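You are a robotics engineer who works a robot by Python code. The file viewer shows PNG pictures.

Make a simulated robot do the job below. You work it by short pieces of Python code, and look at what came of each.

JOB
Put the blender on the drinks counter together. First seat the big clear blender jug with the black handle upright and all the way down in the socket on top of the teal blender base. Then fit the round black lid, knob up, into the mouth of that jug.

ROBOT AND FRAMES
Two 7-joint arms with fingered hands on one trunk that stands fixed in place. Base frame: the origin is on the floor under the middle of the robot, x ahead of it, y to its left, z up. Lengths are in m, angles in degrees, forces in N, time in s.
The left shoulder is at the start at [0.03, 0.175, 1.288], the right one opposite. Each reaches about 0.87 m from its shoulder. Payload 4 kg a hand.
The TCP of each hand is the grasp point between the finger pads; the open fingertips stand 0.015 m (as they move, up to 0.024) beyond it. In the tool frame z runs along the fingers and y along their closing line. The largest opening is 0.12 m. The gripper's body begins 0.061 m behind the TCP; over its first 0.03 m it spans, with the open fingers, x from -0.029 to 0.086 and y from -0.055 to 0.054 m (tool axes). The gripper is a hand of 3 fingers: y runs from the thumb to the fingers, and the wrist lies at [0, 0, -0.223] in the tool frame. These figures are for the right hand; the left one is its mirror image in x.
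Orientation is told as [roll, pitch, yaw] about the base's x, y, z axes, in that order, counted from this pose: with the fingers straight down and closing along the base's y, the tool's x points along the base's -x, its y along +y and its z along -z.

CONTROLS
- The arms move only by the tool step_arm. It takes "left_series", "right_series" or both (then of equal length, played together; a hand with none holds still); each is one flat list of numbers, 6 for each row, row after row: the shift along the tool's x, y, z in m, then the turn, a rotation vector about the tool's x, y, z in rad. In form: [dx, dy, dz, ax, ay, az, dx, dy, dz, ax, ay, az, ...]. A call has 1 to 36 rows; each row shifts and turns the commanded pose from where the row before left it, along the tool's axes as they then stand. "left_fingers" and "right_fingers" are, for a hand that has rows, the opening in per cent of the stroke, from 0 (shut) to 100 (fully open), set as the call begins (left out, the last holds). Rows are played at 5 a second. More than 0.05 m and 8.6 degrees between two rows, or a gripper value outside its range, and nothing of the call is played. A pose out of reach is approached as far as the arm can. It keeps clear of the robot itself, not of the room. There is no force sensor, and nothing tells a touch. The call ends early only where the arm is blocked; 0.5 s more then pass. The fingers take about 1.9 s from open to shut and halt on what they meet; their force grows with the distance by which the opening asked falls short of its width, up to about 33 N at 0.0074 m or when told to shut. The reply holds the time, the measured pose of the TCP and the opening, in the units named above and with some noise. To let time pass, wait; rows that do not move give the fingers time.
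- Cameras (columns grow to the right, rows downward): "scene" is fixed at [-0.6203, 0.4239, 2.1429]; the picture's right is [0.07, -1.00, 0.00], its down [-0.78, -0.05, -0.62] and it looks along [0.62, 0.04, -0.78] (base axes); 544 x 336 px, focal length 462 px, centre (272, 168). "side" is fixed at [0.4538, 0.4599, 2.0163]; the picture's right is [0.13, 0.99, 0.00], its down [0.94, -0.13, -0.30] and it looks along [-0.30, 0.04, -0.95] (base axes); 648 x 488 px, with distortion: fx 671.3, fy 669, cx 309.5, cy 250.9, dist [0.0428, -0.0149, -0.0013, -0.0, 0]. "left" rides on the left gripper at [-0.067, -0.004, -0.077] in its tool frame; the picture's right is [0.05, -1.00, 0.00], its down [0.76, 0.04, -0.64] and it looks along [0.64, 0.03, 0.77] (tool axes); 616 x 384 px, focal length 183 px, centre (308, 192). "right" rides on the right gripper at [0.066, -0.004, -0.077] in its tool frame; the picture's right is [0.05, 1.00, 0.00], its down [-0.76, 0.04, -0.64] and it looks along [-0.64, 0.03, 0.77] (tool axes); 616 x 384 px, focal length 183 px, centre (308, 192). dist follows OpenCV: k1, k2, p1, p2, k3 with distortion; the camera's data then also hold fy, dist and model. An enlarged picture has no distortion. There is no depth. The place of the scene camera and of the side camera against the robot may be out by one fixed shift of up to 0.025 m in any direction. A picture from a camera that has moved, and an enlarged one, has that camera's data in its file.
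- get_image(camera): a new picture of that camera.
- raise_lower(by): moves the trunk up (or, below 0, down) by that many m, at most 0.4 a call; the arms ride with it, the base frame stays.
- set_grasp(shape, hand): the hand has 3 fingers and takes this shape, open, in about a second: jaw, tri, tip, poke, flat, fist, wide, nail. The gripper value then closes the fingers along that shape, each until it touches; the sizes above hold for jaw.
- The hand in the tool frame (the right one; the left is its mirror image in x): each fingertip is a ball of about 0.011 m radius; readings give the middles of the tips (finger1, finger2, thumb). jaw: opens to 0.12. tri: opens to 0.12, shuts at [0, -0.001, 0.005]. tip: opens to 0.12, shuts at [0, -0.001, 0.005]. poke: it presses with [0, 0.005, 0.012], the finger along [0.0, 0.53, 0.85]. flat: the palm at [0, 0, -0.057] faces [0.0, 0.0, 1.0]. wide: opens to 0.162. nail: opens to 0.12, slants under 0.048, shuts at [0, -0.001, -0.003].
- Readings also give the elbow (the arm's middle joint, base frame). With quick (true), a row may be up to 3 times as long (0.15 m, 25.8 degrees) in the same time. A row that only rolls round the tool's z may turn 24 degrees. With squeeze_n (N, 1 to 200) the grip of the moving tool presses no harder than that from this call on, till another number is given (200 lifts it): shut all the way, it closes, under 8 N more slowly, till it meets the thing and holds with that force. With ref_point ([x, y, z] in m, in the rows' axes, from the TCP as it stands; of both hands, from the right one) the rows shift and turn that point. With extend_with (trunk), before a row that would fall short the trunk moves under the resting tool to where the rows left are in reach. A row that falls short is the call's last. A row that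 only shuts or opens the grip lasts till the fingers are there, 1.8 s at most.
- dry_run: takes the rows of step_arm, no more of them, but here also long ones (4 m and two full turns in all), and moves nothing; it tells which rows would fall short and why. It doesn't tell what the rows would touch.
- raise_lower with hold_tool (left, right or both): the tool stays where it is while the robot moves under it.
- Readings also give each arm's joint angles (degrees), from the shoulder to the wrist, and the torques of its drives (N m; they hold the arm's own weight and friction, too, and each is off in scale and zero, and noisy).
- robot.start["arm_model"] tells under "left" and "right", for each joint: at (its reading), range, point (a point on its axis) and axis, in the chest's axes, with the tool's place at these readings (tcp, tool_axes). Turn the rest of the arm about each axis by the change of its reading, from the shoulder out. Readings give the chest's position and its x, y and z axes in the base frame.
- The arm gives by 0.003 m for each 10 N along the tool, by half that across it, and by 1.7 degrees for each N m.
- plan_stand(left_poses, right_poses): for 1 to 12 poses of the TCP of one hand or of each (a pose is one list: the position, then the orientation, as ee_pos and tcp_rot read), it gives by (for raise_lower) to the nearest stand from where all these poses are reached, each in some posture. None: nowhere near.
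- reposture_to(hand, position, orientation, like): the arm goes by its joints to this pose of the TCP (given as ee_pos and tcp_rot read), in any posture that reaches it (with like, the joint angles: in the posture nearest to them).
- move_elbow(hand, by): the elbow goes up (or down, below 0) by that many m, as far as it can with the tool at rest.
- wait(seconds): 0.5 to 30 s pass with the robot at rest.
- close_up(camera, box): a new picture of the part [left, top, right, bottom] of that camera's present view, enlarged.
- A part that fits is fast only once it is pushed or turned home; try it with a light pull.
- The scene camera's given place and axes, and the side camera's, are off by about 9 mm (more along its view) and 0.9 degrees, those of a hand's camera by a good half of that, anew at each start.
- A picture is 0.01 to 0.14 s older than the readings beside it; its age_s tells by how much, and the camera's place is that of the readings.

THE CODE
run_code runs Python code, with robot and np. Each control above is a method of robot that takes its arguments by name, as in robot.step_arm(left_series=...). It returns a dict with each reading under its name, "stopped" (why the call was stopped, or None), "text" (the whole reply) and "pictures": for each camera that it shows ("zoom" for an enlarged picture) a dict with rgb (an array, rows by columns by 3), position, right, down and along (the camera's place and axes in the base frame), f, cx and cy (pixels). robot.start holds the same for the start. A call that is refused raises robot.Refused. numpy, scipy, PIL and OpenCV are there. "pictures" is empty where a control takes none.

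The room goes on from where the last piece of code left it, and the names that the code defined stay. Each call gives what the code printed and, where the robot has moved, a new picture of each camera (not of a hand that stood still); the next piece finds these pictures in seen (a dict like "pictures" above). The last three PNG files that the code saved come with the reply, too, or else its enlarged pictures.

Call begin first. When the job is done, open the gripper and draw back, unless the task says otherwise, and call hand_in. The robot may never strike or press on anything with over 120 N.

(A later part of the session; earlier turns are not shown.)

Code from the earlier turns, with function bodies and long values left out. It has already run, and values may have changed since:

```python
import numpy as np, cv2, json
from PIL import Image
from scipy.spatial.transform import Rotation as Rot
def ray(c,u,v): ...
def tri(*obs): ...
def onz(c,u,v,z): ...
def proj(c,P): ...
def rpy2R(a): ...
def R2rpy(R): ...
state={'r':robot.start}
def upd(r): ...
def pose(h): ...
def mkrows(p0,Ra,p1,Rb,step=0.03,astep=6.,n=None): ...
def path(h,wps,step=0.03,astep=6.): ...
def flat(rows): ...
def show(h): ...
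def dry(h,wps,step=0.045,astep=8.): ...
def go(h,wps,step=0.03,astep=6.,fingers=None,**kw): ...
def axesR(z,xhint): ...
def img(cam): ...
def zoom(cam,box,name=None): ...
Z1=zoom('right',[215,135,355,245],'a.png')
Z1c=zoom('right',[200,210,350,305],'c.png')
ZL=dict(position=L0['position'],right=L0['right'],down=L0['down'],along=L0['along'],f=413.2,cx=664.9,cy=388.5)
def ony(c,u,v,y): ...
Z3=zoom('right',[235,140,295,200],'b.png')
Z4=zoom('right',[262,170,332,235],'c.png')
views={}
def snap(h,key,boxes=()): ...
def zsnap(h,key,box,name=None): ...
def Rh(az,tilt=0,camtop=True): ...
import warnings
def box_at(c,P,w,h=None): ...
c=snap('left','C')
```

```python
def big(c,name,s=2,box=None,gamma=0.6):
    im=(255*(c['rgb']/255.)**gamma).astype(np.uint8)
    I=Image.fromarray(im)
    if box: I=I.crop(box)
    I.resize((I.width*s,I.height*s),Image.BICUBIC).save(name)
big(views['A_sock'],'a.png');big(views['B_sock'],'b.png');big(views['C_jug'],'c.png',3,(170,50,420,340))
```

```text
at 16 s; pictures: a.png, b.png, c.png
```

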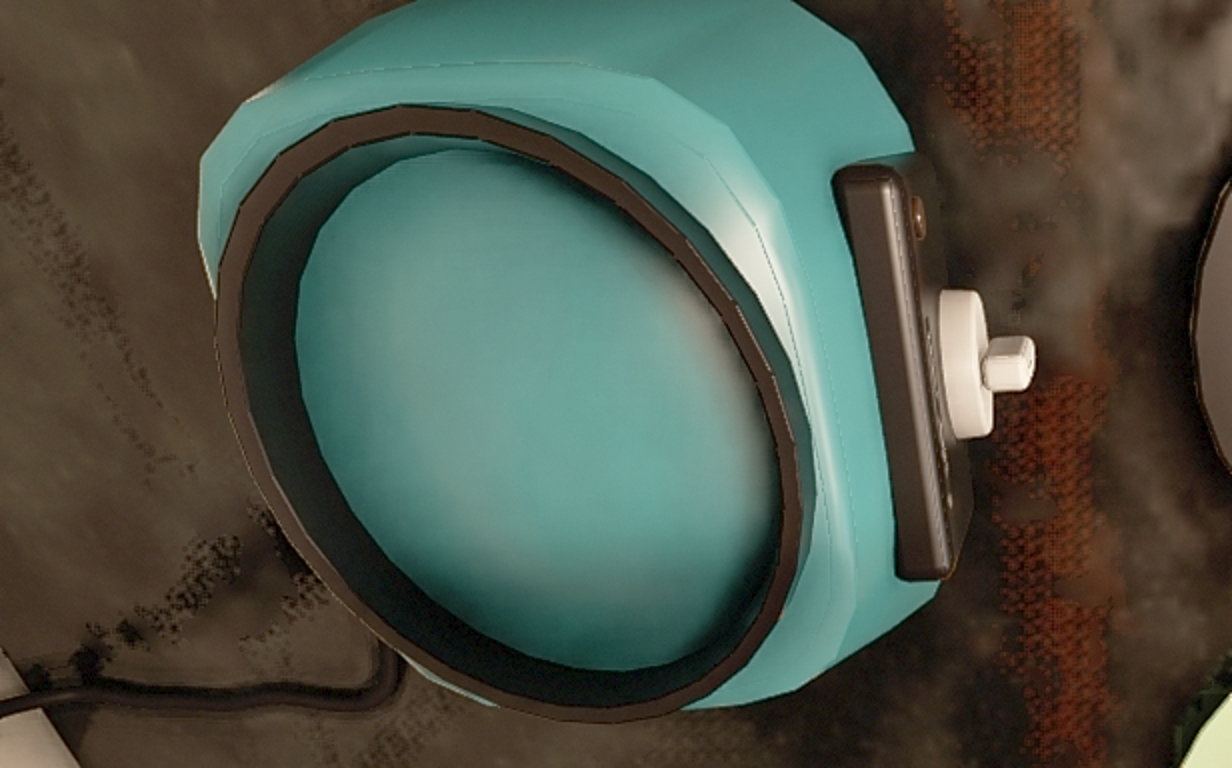

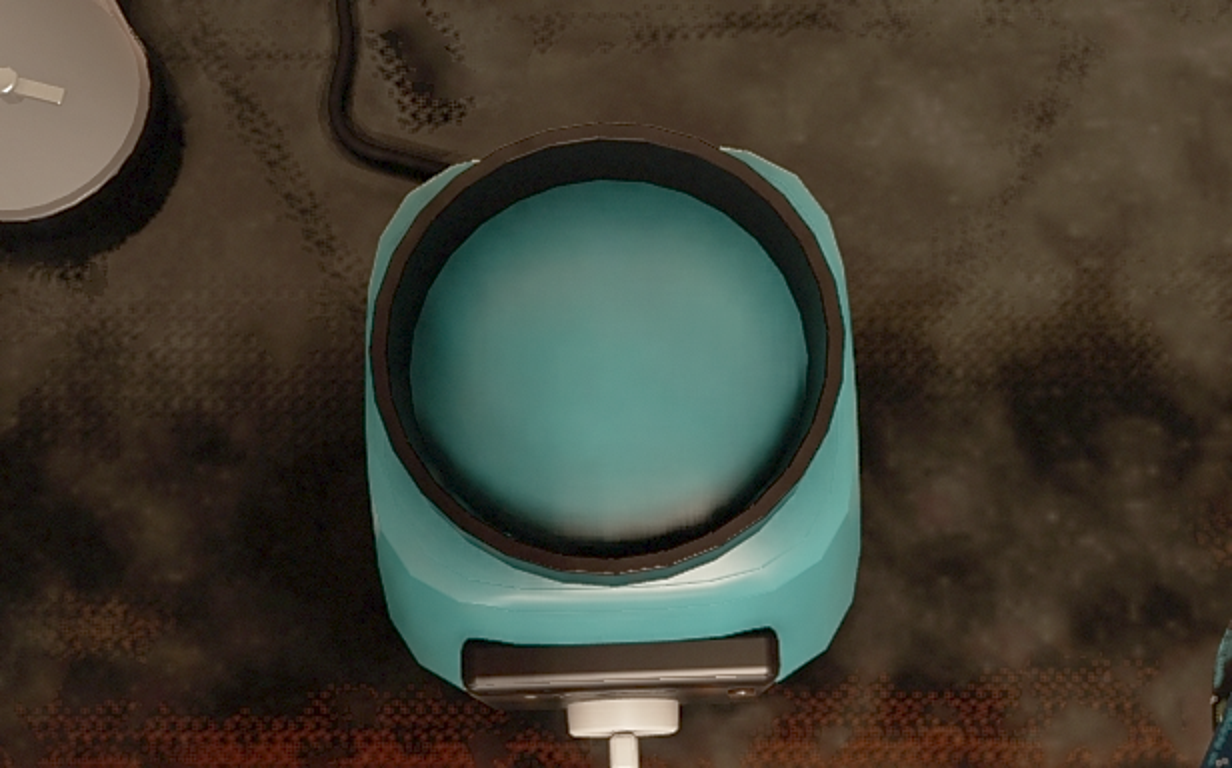

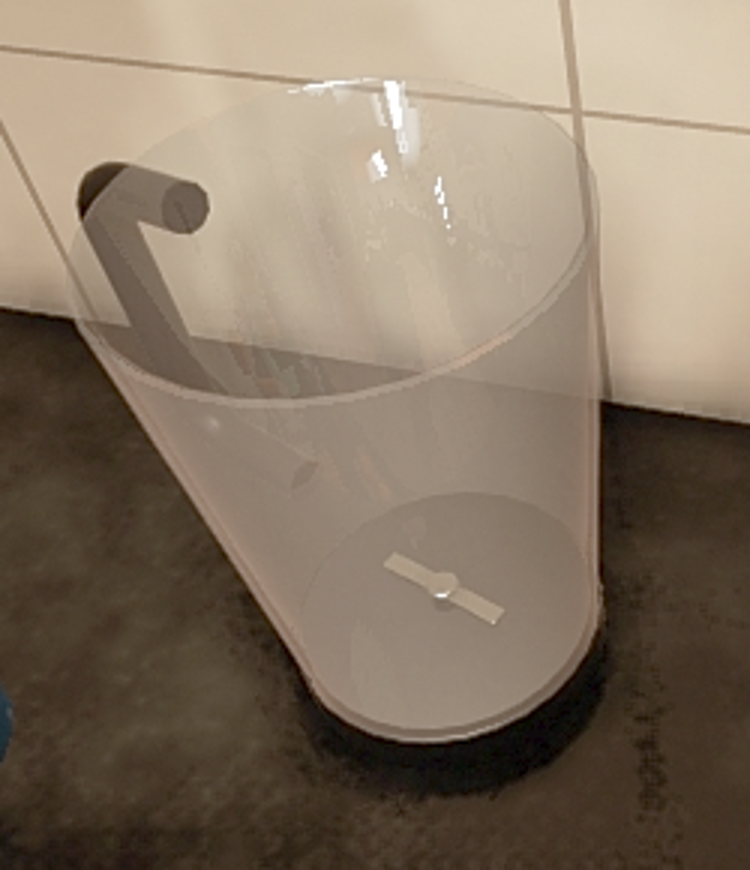

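```python
from scipy.optimize import least_squares
views['ZL']=ZL;views['Z1']=Z1;views['Z3']=Z3;views['Z4']=Z4;views['Z1c']=Z1c
def camof(k): return 'right' if k in('Z1','Z3','Z4','Z1c') or k.startswith('R') else ('side' if k.startswith('S') else 'left')
def corr(c,e):
    M=np.c_[c['right'],c['down'],c['along']]
    U,_,Vt=np.linalg.svd(M);M=U@Vt
    M2=M@Rot.from_rotvec(e[3:]).as_matrix()
    d=dict(c);d['position']=np.array(c['position'])+M@e[:3];d['right'],d['down'],d['along']=M2.T
    return d
pts={
'blade':[('ZL',371,153),('B_jug',352,246),('C_jug',317.7,244.5),('Z3',311,275)],
'hend':[('ZL',295,272),('B_jug',171,113),('C_jug',231.7,119),('Z3',243,87)],
'bolt':[('ZL',499.5,295),('A_misc',105.5,275.5),('B_jug',196,327),('Z3',74,294)],
'knob':[('A_lid',320,222),('B_lid',299,185),('Z1c',282,154)],
'oBL':[('B_jug',415,43),('C_jug',438,113),('Z3',489,138)],
'oBR':[('B_jug',509,38),('C_jug',519,122),('Z3',583,152)],
't1':[('B_jug',314,24),('C_jug',362,87),('Z3',402,101)],
't2':[('B_jug',25,43),('C_jug',157,64),('Z3',148,64)],
}
h2=lambda L:[(a/2,b/2) for a,b in L]
cj=lambda L:[(170+a/3,50+b/3) for a,b in L]
circ={
'sock_out':[('A_sock',h2([(400,104),(277,156),(220,268),(218,350),(258,487),(355,615),(490,704),(610,722),(712,692),(783,612),(802,500),(776,380),(688,240),(550,138)])),
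            ('B_sock',h2([(610,122),(480,160),(392,255),(371,340),(402,468),(500,554),(612,573),(722,548),(815,455),(842,335),(812,228),(722,148)])),
            ('Z4',[(212,84),(320,40),(422,88),(320,131)])],
'sock_in':[('A_sock',h2([(412,134),(300,180),(243,285),(240,345),(285,495),(385,622),(530,698),(640,703),(720,662),(775,570),(779,455),(728,325),(615,205),(480,139)])),
           ('B_sock',h2([(610,139),(500,168),(412,255),(388,345),(418,462),(505,539),(612,558),(715,535),(800,450),(826,335),(797,238),(715,164)]))],
'sock_floor':[('A_sock',h2([(352,188),(296,315),(310,420),(345,510),(430,610),(540,665),(625,670),(455,151)])),
              ('B_sock',h2([(605,180),(500,212),(425,295),(412,360),(715,208),(790,295),(807,370)]))],
'jug_rim':[('C_jug',cj([(68,265),(80,325),(160,388),(280,407),(400,388),(520,332),(585,260),(598,205),(560,125),(480,88),(380,77),(250,100),(140,155)])),
           ('B_jug',[(133,130),(152,173),(220,196),(290,165),(326,100),(310,52),(265,29),(205,35),(155,72)]),
           ('Z3',[(204,82),(300,54),(391,80),(300,108)]),
           ('ZL',[(124,125),(140,92),(185,80),(270,115),(330,180),(354,245),(320,286),(240,265),(160,200)])],
'jug_bot':[('C_jug',cj([(312,688),(345,723),(420,743),(510,722),(580,665),(603,605)])),
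           ('B_jug',[(325,293),(355,301),(390,286),(408,250)]),
           ('Z3',[(245,298),(275,317),(315,321),(360,312),(381,290)]),
           ('ZL',[(362,86),(405,108),(430,155),(428,195)])],
'lid':[('A_lid',[(325,35),(400,60),(443,125),(443,200),(410,275),(350,335),(285,352),(215,325),(177,255),(178,180),(215,100),(265,58)]),
       ('B_lid',[(300,13),(215,38),(165,105),(154,175),(180,258),(385,40),(440,110),(447,175),(425,255)]),
       ('Z1c',[(183,200),(215,253),(275,268),(345,243),(382,185),(345,128),(285,116),(215,143)])],
'knobc':[('A_lid',[(325,187),(350,215),(335,250),(305,257),(288,230),(300,197)]),('B_lid',[(300,150),(334,184),(300,220),(264,184)])],
}
cinit={'sock_out':[.27,.68,1.0,.065],'sock_in':[.27,.68,1.0,.06],'sock_floor':[.27,.68,.98,.06],'jug_rim':[.03,.858,1.06,.067],'jug_bot':[.03,.858,.88,.055],'lid':[.27,.44,.87,.07],'knobc':[.27,.44,.9,.013]}
def circ_res(c,uv,C):
    out=[]
    for u,v in uv:
        p=onz(c,u,v,C[2]);d=p[:2]-C[:2];q=np.r_[C[:2]+d/np.linalg.norm(d)*C[3],C[2]]
        t=np.array([-d[1],d[0],0])/np.linalg.norm(d)
        a,b=proj(c,[q,q+1e-4*t]);tt=(b-a)/np.linalg.norm(b-a)
        out.append((np.array([u,v])-a)@np.array([-tt[1],tt[0]]))
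    return out
CAMS=['left','right','side']
def solve():
    pn=list(pts);cn=list(circ)
    x0=np.r_[np.zeros(18),np.concatenate([tri(*[(views[k],u,v) for k,u,v in pts[n]])[0] for n in pn]),np.concatenate([cinit[n] for n in cn])]
    def f(x,verbose=False):
        E={n:x[6*i:6*i+6] for i,n in enumerate(CAMS)};cache={}
        def cc(k):
            if k not in cache: cache[k]=corr(views[k],E[camof(k)])
            return cache[k]
        res=[x[0:3]/.003,x[3:6]/.006,x[6:9]/.003,x[9:12]/.006,x[12:15]/.015,x[15:18]/.012]
        o=18
        for n in pn:
            rr=np.concatenate([proj(cc(k),x[o:o+3])[0]-[u,v] for k,u,v in pts[n]]);res.append(rr)
            if verbose:print(n,x[o:o+3],np.round(rr,1))
            o+=3
        for n in cn:
            for k,uv in circ[n]:
                rr=np.array(circ_res(cc(k),uv,x[o:o+4]));res.append(rr/1.5)
                if verbose:print(n,k,x[o:o+4],'rms',np.round(np.sqrt((rr**2).mean()),1))
            o+=4
        return np.concatenate(res)
    s=least_squares(f,x0,loss='soft_l1',x_scale=0.01);f(s.x,True)
    E={n:s.x[6*i:6*i+6] for i,n in enumerate(CAMS)};print(E)
    P={n:s.x[18+3*i:21+3*i] for i,n in enumerate(pn)};o=18+3*len(pn)
    C={n:s.x[o+4*i:o+4*i+4] for i,n in enumerate(cn)}
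    return E,P,C
E,P,C=solve()
```

```text
blade [0.0302 0.8546 0.8927] [ 0.4 -0.  -1.1 -0.6  0.3  0.5  0.5  0.1]
hend [-0.032   0.8751  1.0311] [ 0.6 -0.8 -0.6 -0.1  1.  -1.  -0.3  0.5]
bolt [-0.1399  0.7826  0.8739] [-0.2  0.3  0.3 -0.5 -0.3  0.1  0.2 -0.1]
knob [0.2703 0.4512 0.9088] [-0.4  0.1  0.2  0.3  0.   0.1]
oBL [0.1284 0.9835 0.9826] [ 0.9  0.2 -0.8 -0.4 -0.  -0.2]
oBR [0.2107 0.982  0.9838] [ 0.9 -0.7 -0.3  0.6 -0.6 -0. ]
t1 [0.0491 0.9846 1.0021] [-1.4  0.1  0.8  0.3  0.3  0.2]
t2 [-0.2043  0.988   0.999 ] [-0.1  0.   0.4  0.1 -0.2 -0.1]
sock_out A_sock [0.2702 0.6877 1.009  0.0656] rms 0.6
sock_out B_sock [0.2702 0.6877 1.009  0.0656] rms 0.8
sock_out Z4 [0.2702 0.6877 1.009  0.0656] rms 0.6
sock_in A_sock [0.2705 0.687  1.0098 0.0607] rms 0.5
sock_in B_sock [0.2705 0.687  1.0098 0.0607] rms 0.7
sock_floor A_sock [0.2704 0.6873 0.9937 0.0573] rms 1.9
sock_floor B_sock [0.2704 0.6873 0.9937 0.0573] rms 0.8
jug_rim C_jug [0.0314 0.853  1.0522 0.0668] rms 0.7
jug_rim B_jug [0.0314 0.853  1.0522 0.0668] rms 1.1
jug_rim Z3 [0.0314 0.853  1.0522 0.0668] rms 0.9
jug_rim ZL [0.0314 0.853  1.0522 0.0668] rms 2.1
jug_bot C_jug [0.0303 0.8548 0.8799 0.0542] rms 0.6
jug_bot B_jug [0.0303 0.8548 0.8799 0.0542] rms 0.6
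jug_bot Z3 [0.0303 0.8548 0.8799 0.0542] rms 1.1
jug_bot ZL [0.0303 0.8548 0.8799 0.0542] rms 1.5
lid A_lid [0.2703 0.4522 0.8795 0.0702] rms 1.7
lid B_lid [0.2703 0.4522 0.8795 0.0702] rms 1.9
lid Z1c [0.2703 0.4522 0.8795 0.0702] rms 0.6
knobc A_lid [0.2702 0.4524 0.9121 0.0151] rms 0.4
knobc B_lid [0.2702 0.4524 0.9121 0.0151] rms 1.2
{'left': array([ 0.0024,  0.0014,  0.0015, -0.0002,  0.0043, -0.0071]), 'right': array([ 0.0023, -0.0009, -0.0014,  0.0027, -0.0015, -0.0034]), 'side': array([ 0.,  0.,  0.,  0., -0., -0.])}
at 16 s; pictures: none, as the robot has not moved
```

```python
r=go('right',[([0.50,0.2,1.24],axesR([-0.45,0.88,0.15],[0,0,1]))])
r=go('left',[([0.15,0.70,1.18],Rh(100,0))])
r=upd(robot.raise_lower(by=-0.14,hold_tool='left'));show('left');show('right')
r=upd(robot.set_grasp(shape='wide',hand='left'));print(r['left_opening'],r['left_fingertips'])
for f in (85,72):
    r=upd(robot.step_arm(left_series=[0]*6*4,left_fingers=f));print(f,r['left_opening'],r['left_fingertips'])
```

```text
right pos [0.501, 0.199, 1.2411] rpy [179.8, 81.5, 117.1] open 0.1199 q [-3.4, 78.9, 24.1, 54.0, 52.6, 83.7, -28.1] elbow [0.3588, -0.1519, 1.327] chest z 1.2822 stopped None
left pos [0.1512, 0.7017, 1.1789] rpy [-95.9, -89.9, -163.9] open 0.1198 q [8.2, 64.5, -74.8, 124.7, 45.0, -52.0, 123.0] elbow [0.3272, 0.2944, 1.383] chest z 1.2822 stopped None
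left pos [0.1509, 0.7011, 1.1781] rpy [-54.6, -89.9, 154.8] open 0.1198 q [-9.7, 50.1, -96.8, 127.5, 33.9, -40.4, 113.5] elbow [0.2867, 0.2424, 1.352] chest z 1.1439 stopped None
right pos [0.5004, 0.1991, 1.1004] rpy [179.9, 81.5, 117.2] open 0.1199 q [-3.4, 79.0, 24.2, 54.0, 52.5, 83.7, -28.1] elbow [0.3587, -0.1562, 1.186] chest z 1.1439 stopped None
0.1612 [[-0.0147, 0.0891, -0.009], [0.0153, 0.0896, -0.0089], [0.0004, -0.0906, -0.0116]]
85 0.129 [[-0.0156, 0.0774, 0.0022], [0.0145, 0.0772, 0.0019], [-0.0005, -0.08, -0.0029]]
72 0.1181 [[-0.0152, 0.067, 0.0064], [0.0147, 0.0663, 0.006], [0.0005, -0.0694, 0.0032]]
at 29 s; pictures: scene, right, left, side
```

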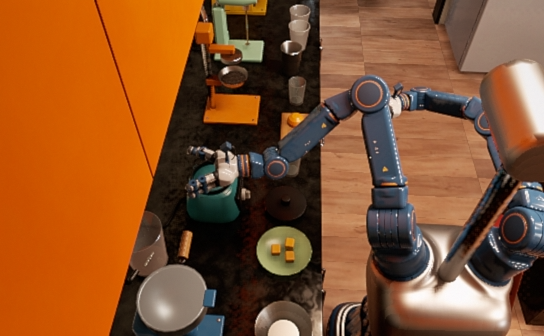

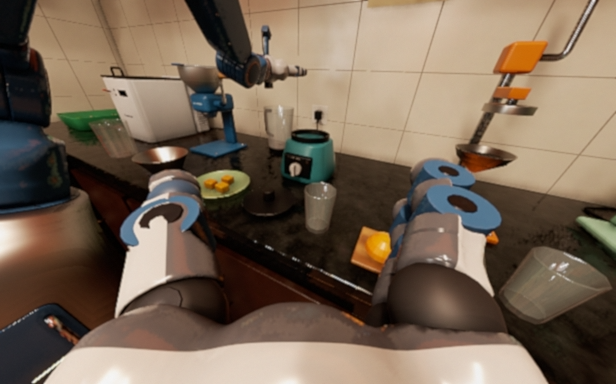

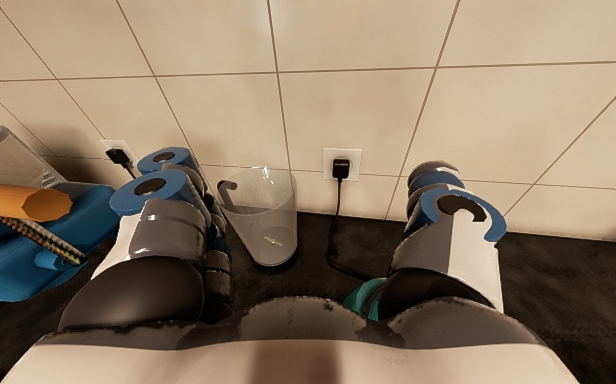

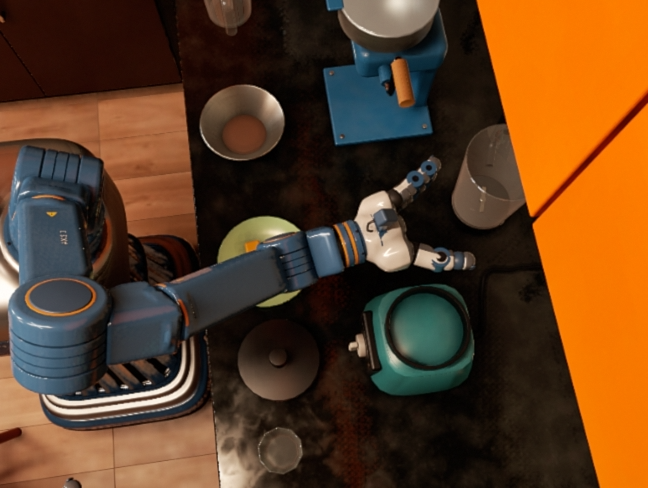

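```python
J=np.array([0.0306,0.8542]);AZ=105;RG=Rh(AZ,0);zg=RG[:,2]
def jp(back,z): return np.r_[J,z]-zg*back
dry('left',[([0.085,0.72,1.12],RG),(jp(0.125,1.01),RG),(jp(0.06,0.96),RG),(jp(0.006,0.96),RG)])
r=go('left',[([0.085,0.72,1.12],RG),(jp(0.125,1.01),RG)],step=0.02)
c=snap('left','D')
zsnap('left','D_jug',[158,60,458,260],'a.png')
zsnap('right','R_D',[190,70,350,200],'b.png')
```

```text
every row is in reach
left fingertips at the last pose, as now bent (base frame): [[-0.035, 0.838, 0.976], [-0.035, 0.838, 0.946], [0.098, 0.87, 0.961]]
left pos [0.0624, 0.7339, 1.0103] rpy [169.2, -89.6, -64.0] open 0.1181 q [24.4, 64.3, -70.1, 120.6, 40.9, -56.9, 127.4] elbow [0.294, 0.367, 1.2156] chest z 1.1432 stopped None
at 32 s; pictures: scene, left, side, a.png, b.png
```

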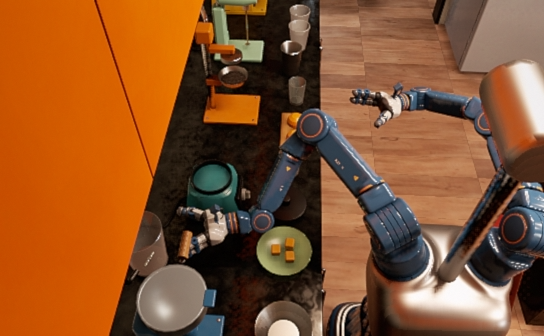

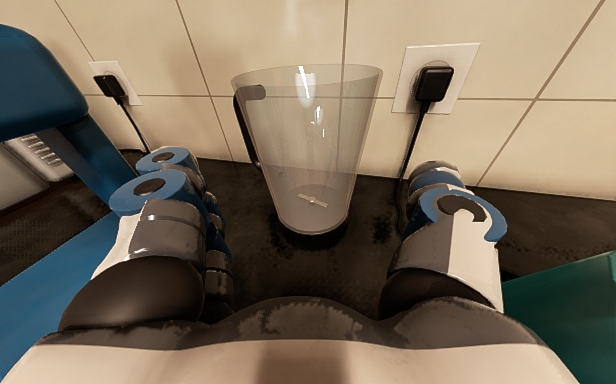

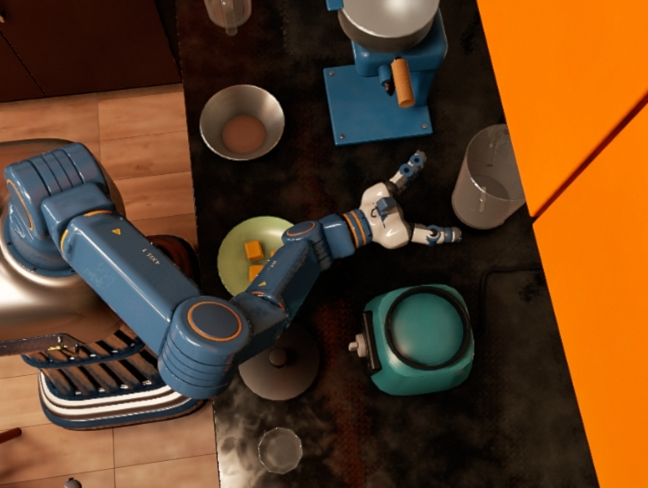

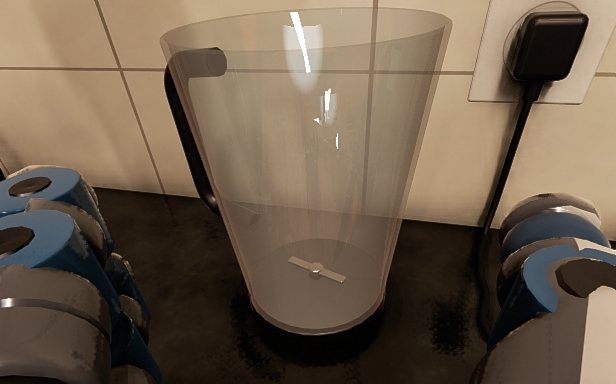

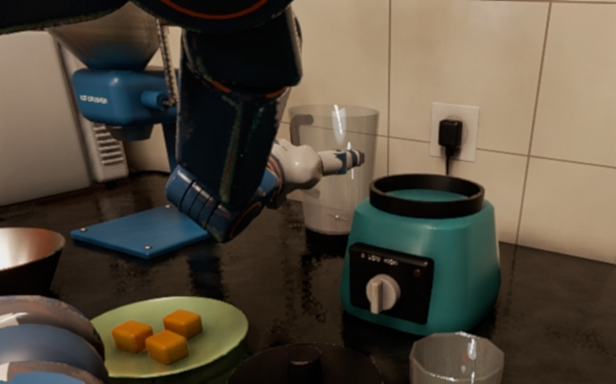

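```python
pts['blade'].append(('D_jug',316.5,268))
pts['oBL'].append(('D_jug',469,100));pts['oBR'].append(('D_jug',581,104))
pts['t1'].append(('D_jug',372,72));pts['t2'].append(('D_jug',121,70))
circ['jug_rim'].append(('D_jug',[(160,38),(452,20),(300,11),(220,19),(400,8)]))
circ['jug_bot'].append(('D_jug',[(250,297),(275,326),(320,336),(360,324),(385,297)]))
E,P,C=solve()
def circle(C,n=90):
    t=np.linspace(0,2*np.pi,n);return np.c_[C[0]+C[3]*np.cos(t),C[1]+C[3]*np.sin(t),np.full(n,C[2])]
def overlay(c,cam,curves,name,s=2,gamma=0.65,col=((0,255,0),(255,0,255),(0,255,255),(255,255,0),(255,0,0),(80,80,255))):
    cc=corr(c,E[cam]) if cam in E else c
    im=(255*(c['rgb']/255.)**gamma).astype(np.uint8);im=cv2.resize(im,None,fx=s,fy=s,interpolation=cv2.INTER_CUBIC)
    for i,cv in enumerate(curves):
        for u,v in proj(cc,cv):
            if abs(u)<5000 and abs(v)<5000: cv2.circle(im,(int(round(u*s)),int(round(v*s))),1,col[i%len(col)],-1)
    Image.fromarray(im).save(name)
overlay(views['D_jug'],'left',[circle(C['jug_rim']),circle(C['jug_bot']),circle([*C['jug_bot'][:2],0.86,0.054])],'a.png')
p,R=pose('left');w=p-0.223*R[:,2]
overlay(views['R_D'],'right',[w+np.outer(np.arange(0,11)*0.01,[0,0,-1]),circle(C['sock_out'])],'b.png')
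```

```text
blade [0.0302 0.855  0.8921] [ 0.2 -0.2 -0.9 -0.5  0.5  0.6  0.7 -0.1 -0.5  0.2]
hend [-0.0322  0.8756  1.0306] [ 0.4 -0.8 -0.5 -0.2  1.2 -0.8 -0.6  0.4]
bolt [-0.14    0.7826  0.8737] [-0.2  0.2  0.1 -0.6 -0.5  0.2  0.2 -0. ]
knob [0.2703 0.451  0.9081] [-0.3  0.2  0.2  0.3  0.1  0.1]
oBL [0.1286 0.9843 0.9817] [ 1.5  0.4 -0.6 -0.1  0.2 -0.4 -0.5 -0.4]
oBR [0.21   0.9866 0.9805] [ 0.7 -1.  -1.4  0.5 -0.4  0.9  0.3 -0.3]
t1 [0.0488 0.986  1.0009] [-1.   0.   1.   0.5  0.3  0.2 -0.2 -0.2]
t2 [-0.2033  0.9876  0.9991] [ 0.  -0.1  0.6  0.2 -0.1 -0.4 -0.5  0.2]
sock_out A_sock [0.2701 0.6882 1.0081 0.0658] rms 0.6
sock_out B_sock [0.2701 0.6882 1.0081 0.0658] rms 0.8
sock_out Z4 [0.2701 0.6882 1.0081 0.0658] rms 0.5
sock_in A_sock [0.2704 0.6873 1.0094 0.0608] rms 0.5
sock_in B_sock [0.2704 0.6873 1.0094 0.0608] rms 0.7
sock_floor A_sock [0.2703 0.6875 0.9934 0.0574] rms 1.9
sock_floor B_sock [0.2703 0.6875 0.9934 0.0574] rms 0.8
jug_rim C_jug [0.0306 0.8542 1.0511 0.0671] rms 0.8
jug_rim B_jug [0.0306 0.8542 1.0511 0.0671] rms 1.1
jug_rim Z3 [0.0306 0.8542 1.0511 0.0671] rms 0.8
jug_rim ZL [0.0306 0.8542 1.0511 0.0671] rms 2.2
jug_rim D_jug [0.0306 0.8542 1.0511 0.0671] rms 0.8
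jug_bot C_jug [0.0304 0.8551 0.8792 0.0541] rms 0.7
jug_bot B_jug [0.0304 0.8551 0.8792 0.0541] rms 0.6
jug_bot Z3 [0.0304 0.8551 0.8792 0.0541] rms 1.0
jug_bot ZL [0.0304 0.8551 0.8792 0.0541] rms 1.6
jug_bot D_jug [0.0304 0.8551 0.8792 0.0541] rms 0.5
lid A_lid [0.2703 0.452  0.8788 0.0704] rms 1.7
lid B_lid [0.2703 0.452  0.8788 0.0704] rms 1.9
lid Z1c [0.2703 0.452  0.8788 0.0704] rms 0.7
knobc A_lid [0.2702 0.4521 0.9113 0.0151] rms 0.4
knobc B_lid [0.2702 0.4521 0.9113 0.0151] rms 1.1
{'left': array([ 0.002 ,  0.0013,  0.0013, -0.0004,  0.0053, -0.007 ]), 'right': array([ 0.0027, -0.0004, -0.0017,  0.0021, -0.0017, -0.0017]), 'side': array([-0., -0.,  0.,  0., -0., -0.])}
at 32 s; pictures: a.png, b.png
```

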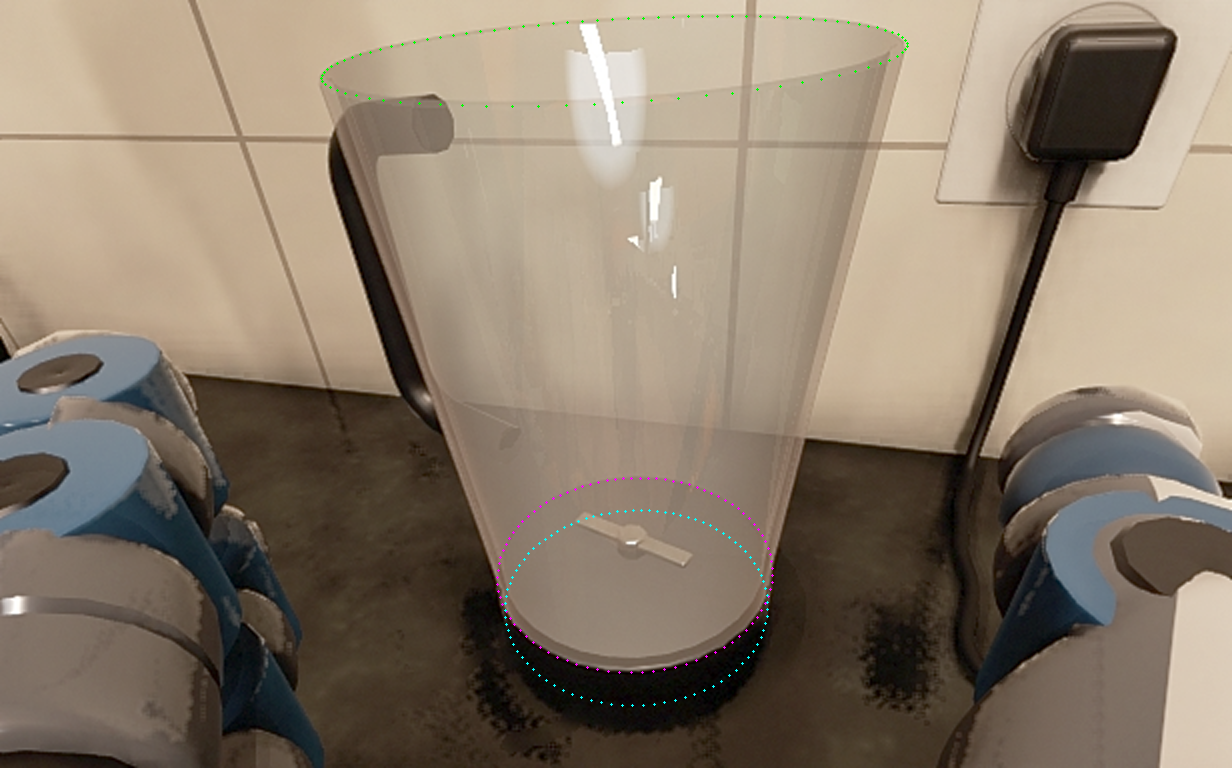

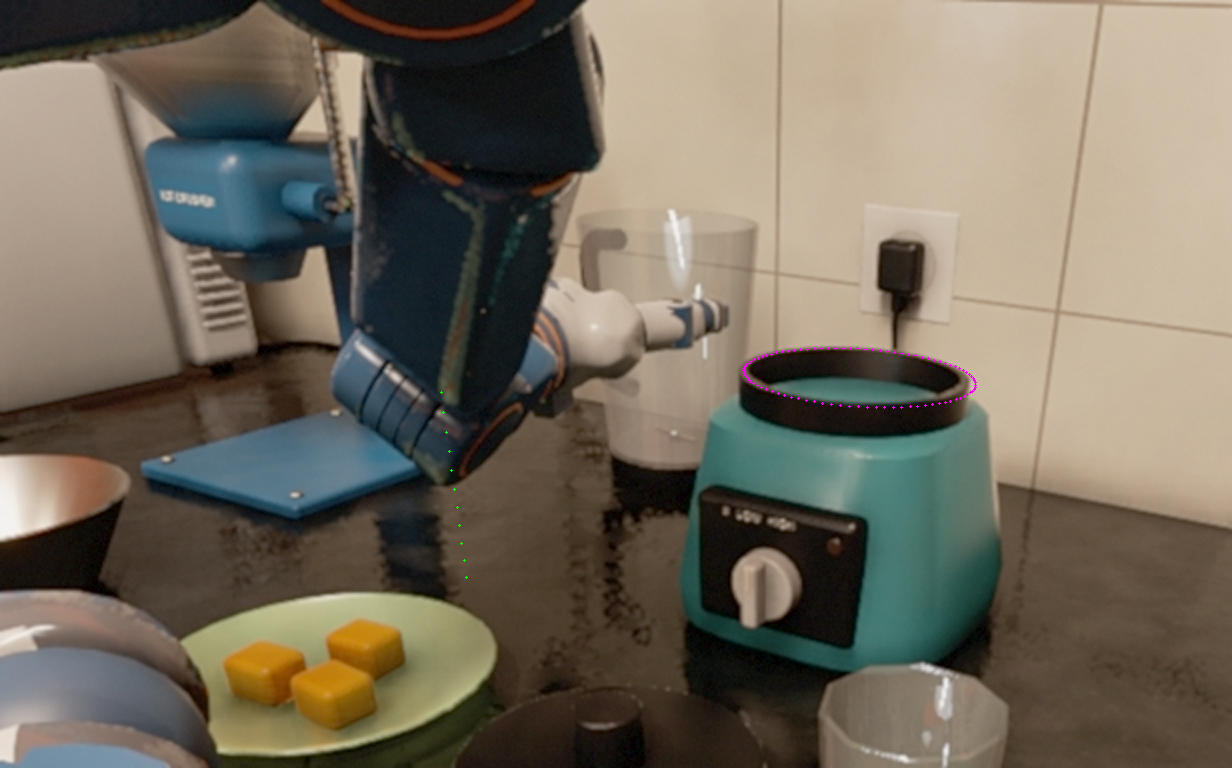

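```python
cD=corr(views['D_jug'],E['left'])
for uv in [(95,187.5),(215,199),(450,223.5)]: print(ony(cD,*uv,0.986))
J=np.array([0.0304,0.8547])
r=upd(robot.step_arm(left_series=[0]*6*5,left_fingers=100))
r=go('left',[(jp(0.085,0.965),RG),(jp(0.036,0.96),RG)],step=0.012)
print(r['left_fingertips'],r['left_joint torques'])
zsnap('side','S_E',[330,100,560,272],'a.png')
zsnap('right','R_E',[220,90,340,180],'b.png')
```

```text
[-0.3087  0.986   0.8562]
[-0.1307  0.986   0.8584]
[0.1388 0.986  0.8593]
left pos [0.0398, 0.8191, 0.9593] rpy [51.3, -89.8, 54.0] open 0.1619 q [39.6, 70.9, -66.4, 98.8, 42.4, -50.3, 124.6] elbow [0.2526, 0.4263, 1.1551] chest z 1.1437 stopped None
[[-0.0148, 0.0879, -0.0067], [0.0159, 0.0876, -0.0068], [0.0, -0.091, -0.0119]] [-1.82, -15.47, -7.68, -1.12, 0.45, -1.08, 0.02]
at 36 s; pictures: scene, left, side, a.png, b.png
```

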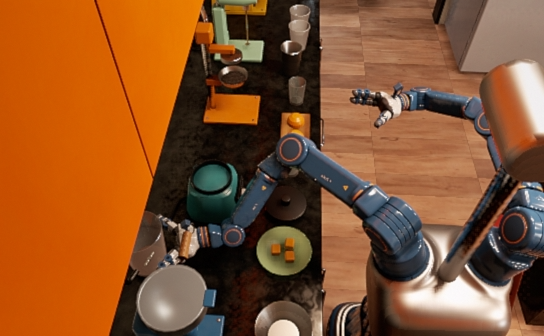

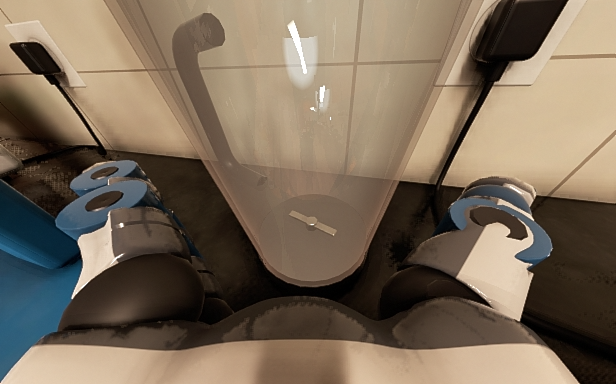

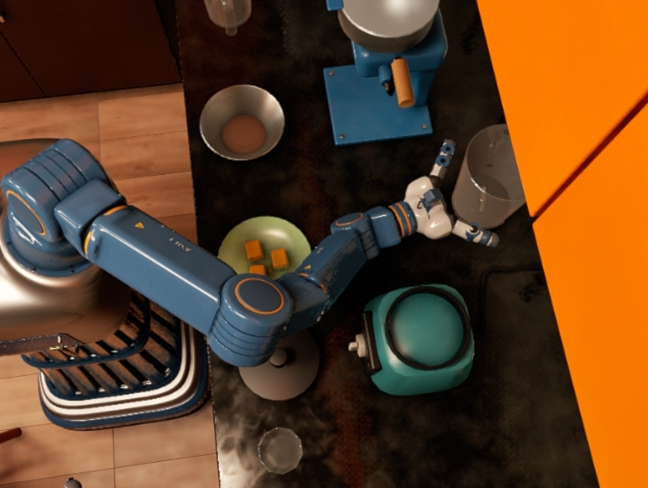

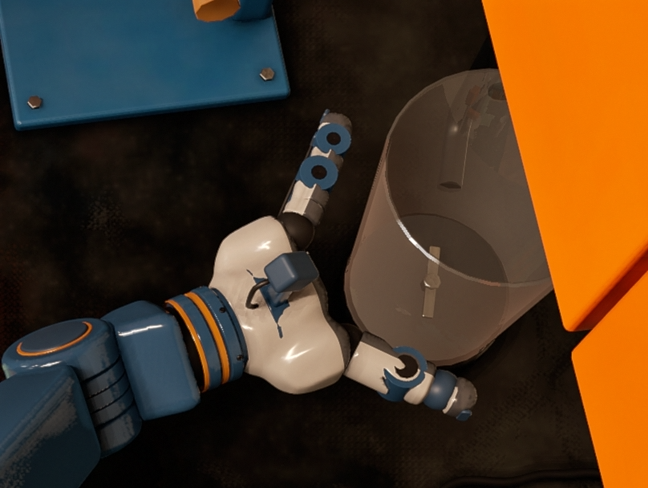

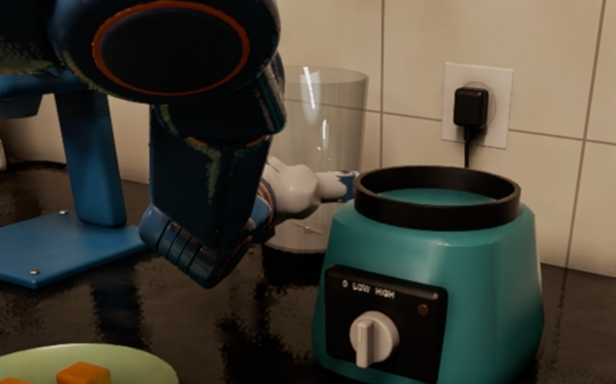

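```python
r=go('left',[(jp(0.012,0.96),RG)],step=0.008)
r=go('left',[(jp(0.0045,0.96),RG)],step=0.004)
c=snap('left','F')
z=zsnap('left','F_jug',[208,170,408,320])
overlay(z,'left',[circle(C['jug_bot']),[P['blade']]],'a.png')
zsnap('side','S_F',[400,120,560,260],'b.png')
print(state['r']['left_joint torques'])
```

```text
left pos [0.0328, 0.8456, 0.9599] rpy [52.3, -89.6, 52.5] open 0.1619 q [42.9, 70.7, -67.1, 93.5, 40.7, -47.6, 124.2] elbow [0.2426, 0.434, 1.1483] chest z 1.1389 stopped None
left pos [0.0314, 0.8493, 0.9615] rpy [-148.5, -89.7, -106.9] open 0.1619 q [43.5, 70.9, -67.0, 92.4, 41.2, -47.5, 124.0] elbow [0.2369, 0.439, 1.145] chest z 1.1389 stopped None
[-2.18, -15.08, -7.84, -0.92, 0.56, -1.19, 0.03]
at 38 s; pictures: scene, left, side, a.png, b.png
```

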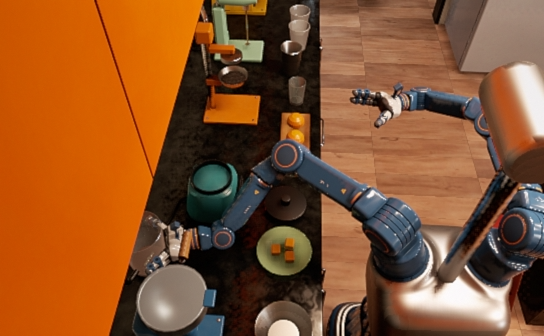

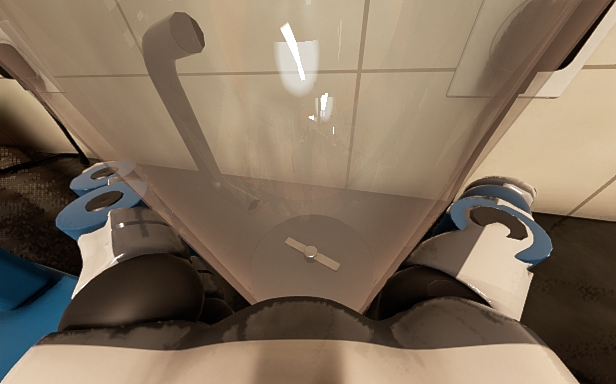

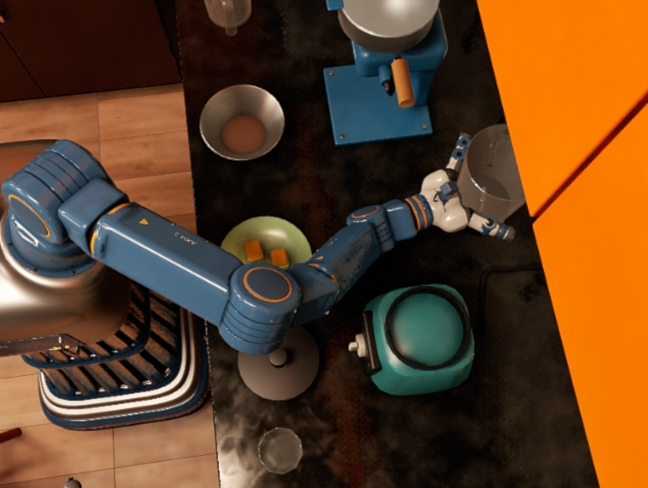

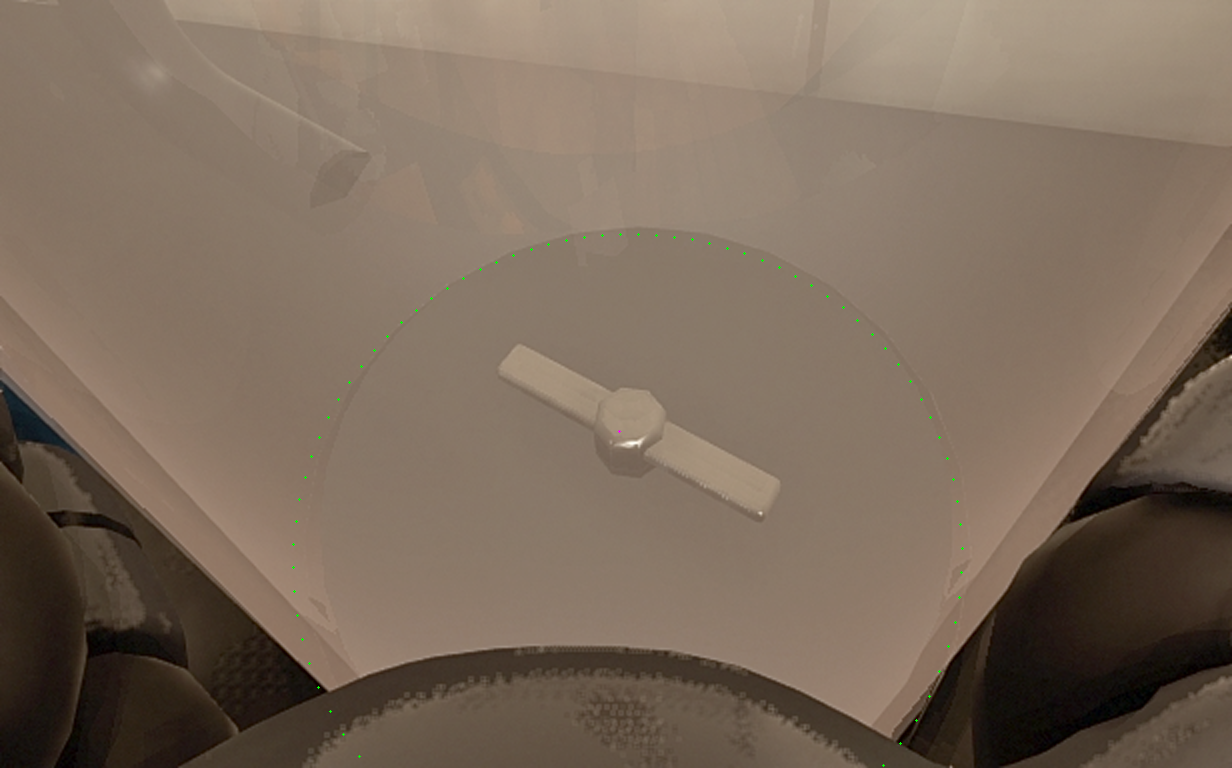

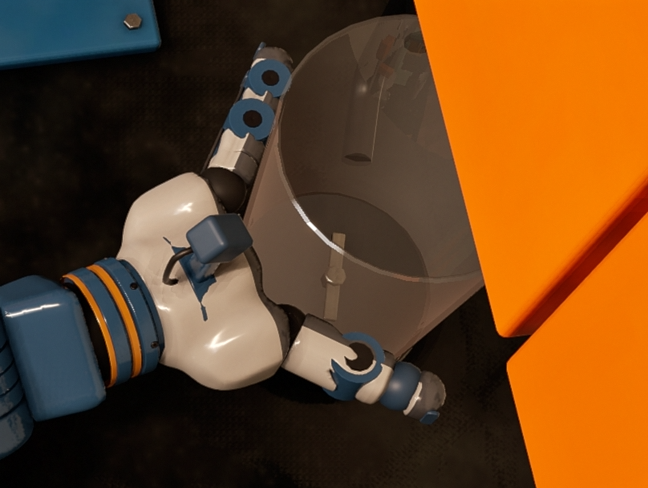

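```python
def hold(h,n,f=None,**kw):
    a={h+'_series':[0.]*6*n};a.update(kw)
    if f is not None:a[h+'_fingers']=f
    r=upd(robot.step_arm(**a));print(f,'open',r[h+'_opening'],r[h+'_fingertips'],r[h+'_ee_pos'],r[h+'_joint torques'],r['stopped']);return r
hold('left',4,80)
z=zsnap('left','G0',[208,170,408,320])
hold('left',5,0,squeeze_n=15)
hold('left',4,0,squeeze_n=200)
c=snap('left','G')
z=zsnap('left','G_jug',[208,170,408,320])
overlay(z,'left',[circle(C['jug_bot']),[P['blade']]],'a.png')
zsnap('side','S_G',[400,120,560,260],'b.png')
```

```text
80 open 0.1312 [[-0.0152, 0.0768, 0.0013], [0.0148, 0.073, 0.0032], [-0.0001, -0.0782, -0.001]] [0.0313, 0.8491, 0.9613] [-2.12, -15.83, -8.05, -1.41, 0.43, -1.2, -0.02] None
0 open 0.121 [[-0.0149, 0.072, 0.0041], [0.015, 0.0697, 0.0047], [-0.0001, -0.0757, 0.001]] [0.0324, 0.8479, 0.962] [-1.17, -15.74, -8.51, -0.72, 0.66, -1.13, -0.01] None
0 open 0.121 [[-0.0149, 0.072, 0.0041], [0.015, 0.0697, 0.0047], [-0.0001, -0.0757, 0.001]] [0.0323, 0.8478, 0.962] [-1.07, -15.97, -8.35, -0.67, 0.68, -1.12, 0.0] None
at 42 s; pictures: scene, left, side, a.png, b.png
```

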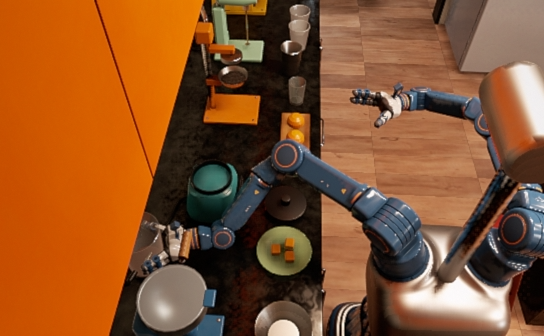

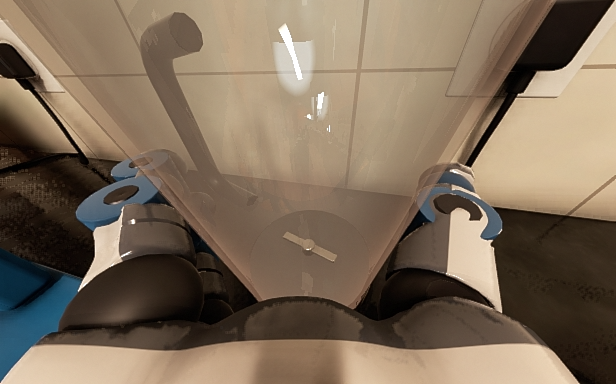

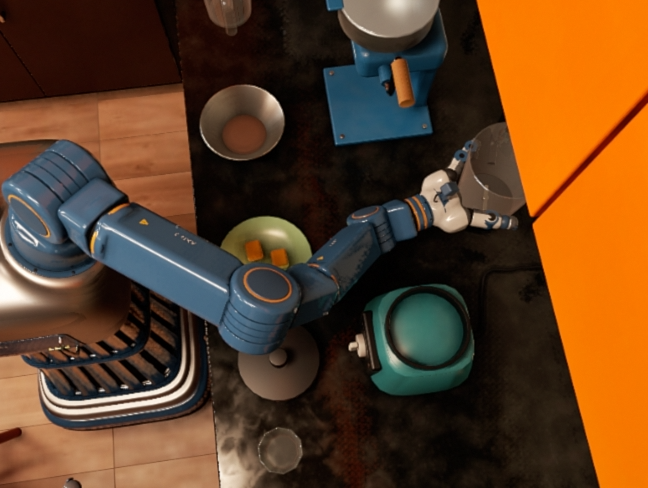

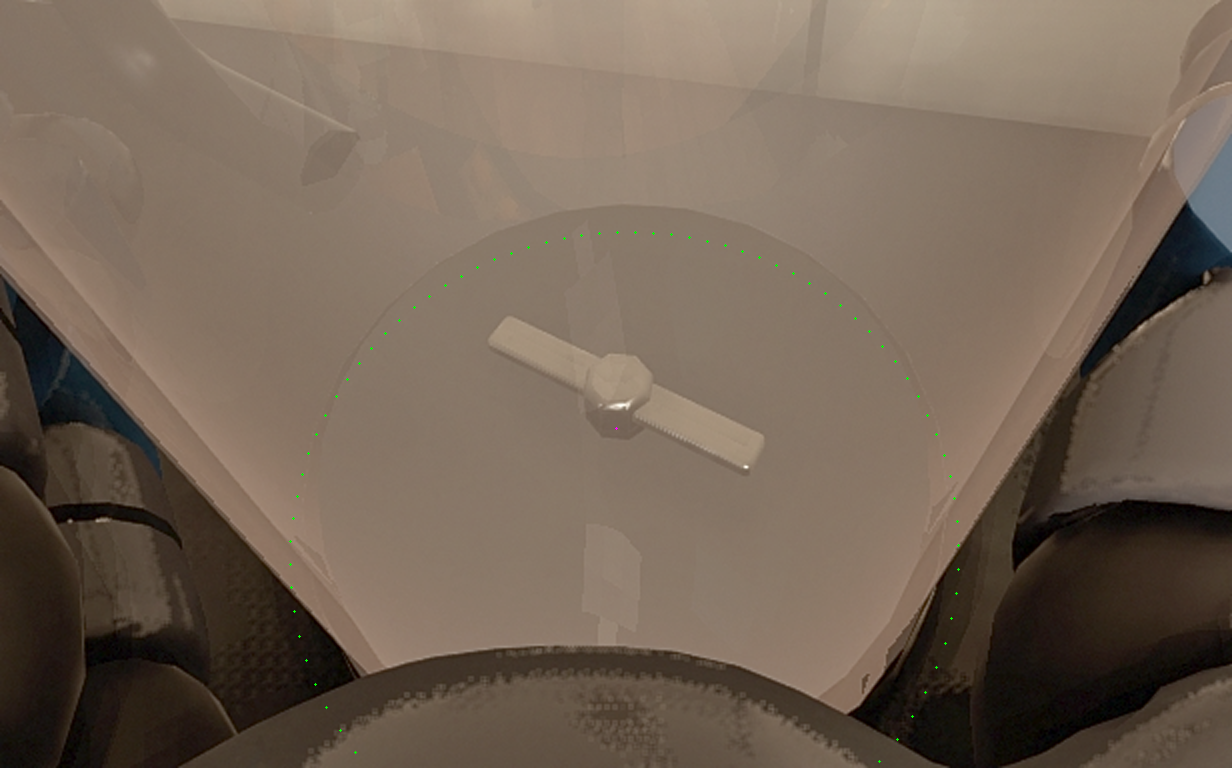

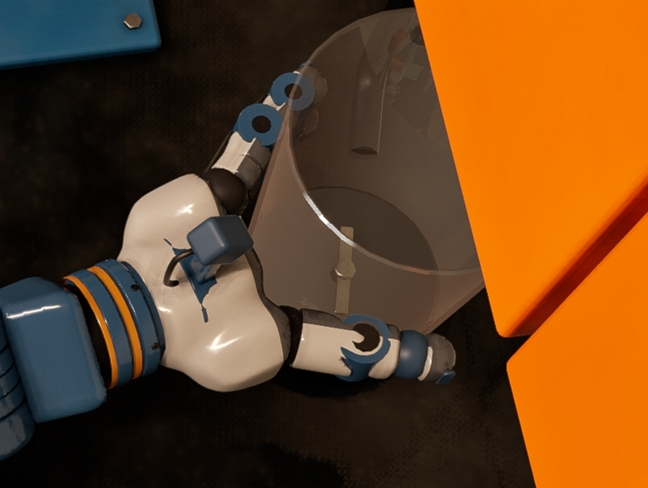

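```python
p0,Rg=pose('left')
r=go('left',[(p0+[0,0,0.015],None)],step=0.003)
hold('left',3)
c=snap('left','H')
z=zsnap('left','H_jug',[208,170,408,320])
overlay(z,'left',[circle(C['jug_bot']),[P['blade']]],'a.png')
zsnap('side','S_H',[400,120,560,260],'b.png')
zsnap('right','R_H',[240,95,320,165],'c.png')
```

```text
left pos [0.0325, 0.848, 0.9754] rpy [-144.3, -89.7, -110.9] open 0.1188 q [42.7, 69.0, -67.5, 93.7, 39.6, -47.3, 124.1] elbow [0.2378, 0.4345, 1.1573] chest z 1.1389 stopped None
None open 0.1187 [[-0.0146, 0.0678, 0.0047], [0.016, 0.066, 0.0059], [-0.0003, -0.0725, 0.0027]] [0.0324, 0.8479, 0.9752] [-1.59, -16.51, -9.02, -1.94, 0.67, -1.54, -0.04] None
at 45 s; pictures: scene, left, side, a.png, b.png, c.png
```

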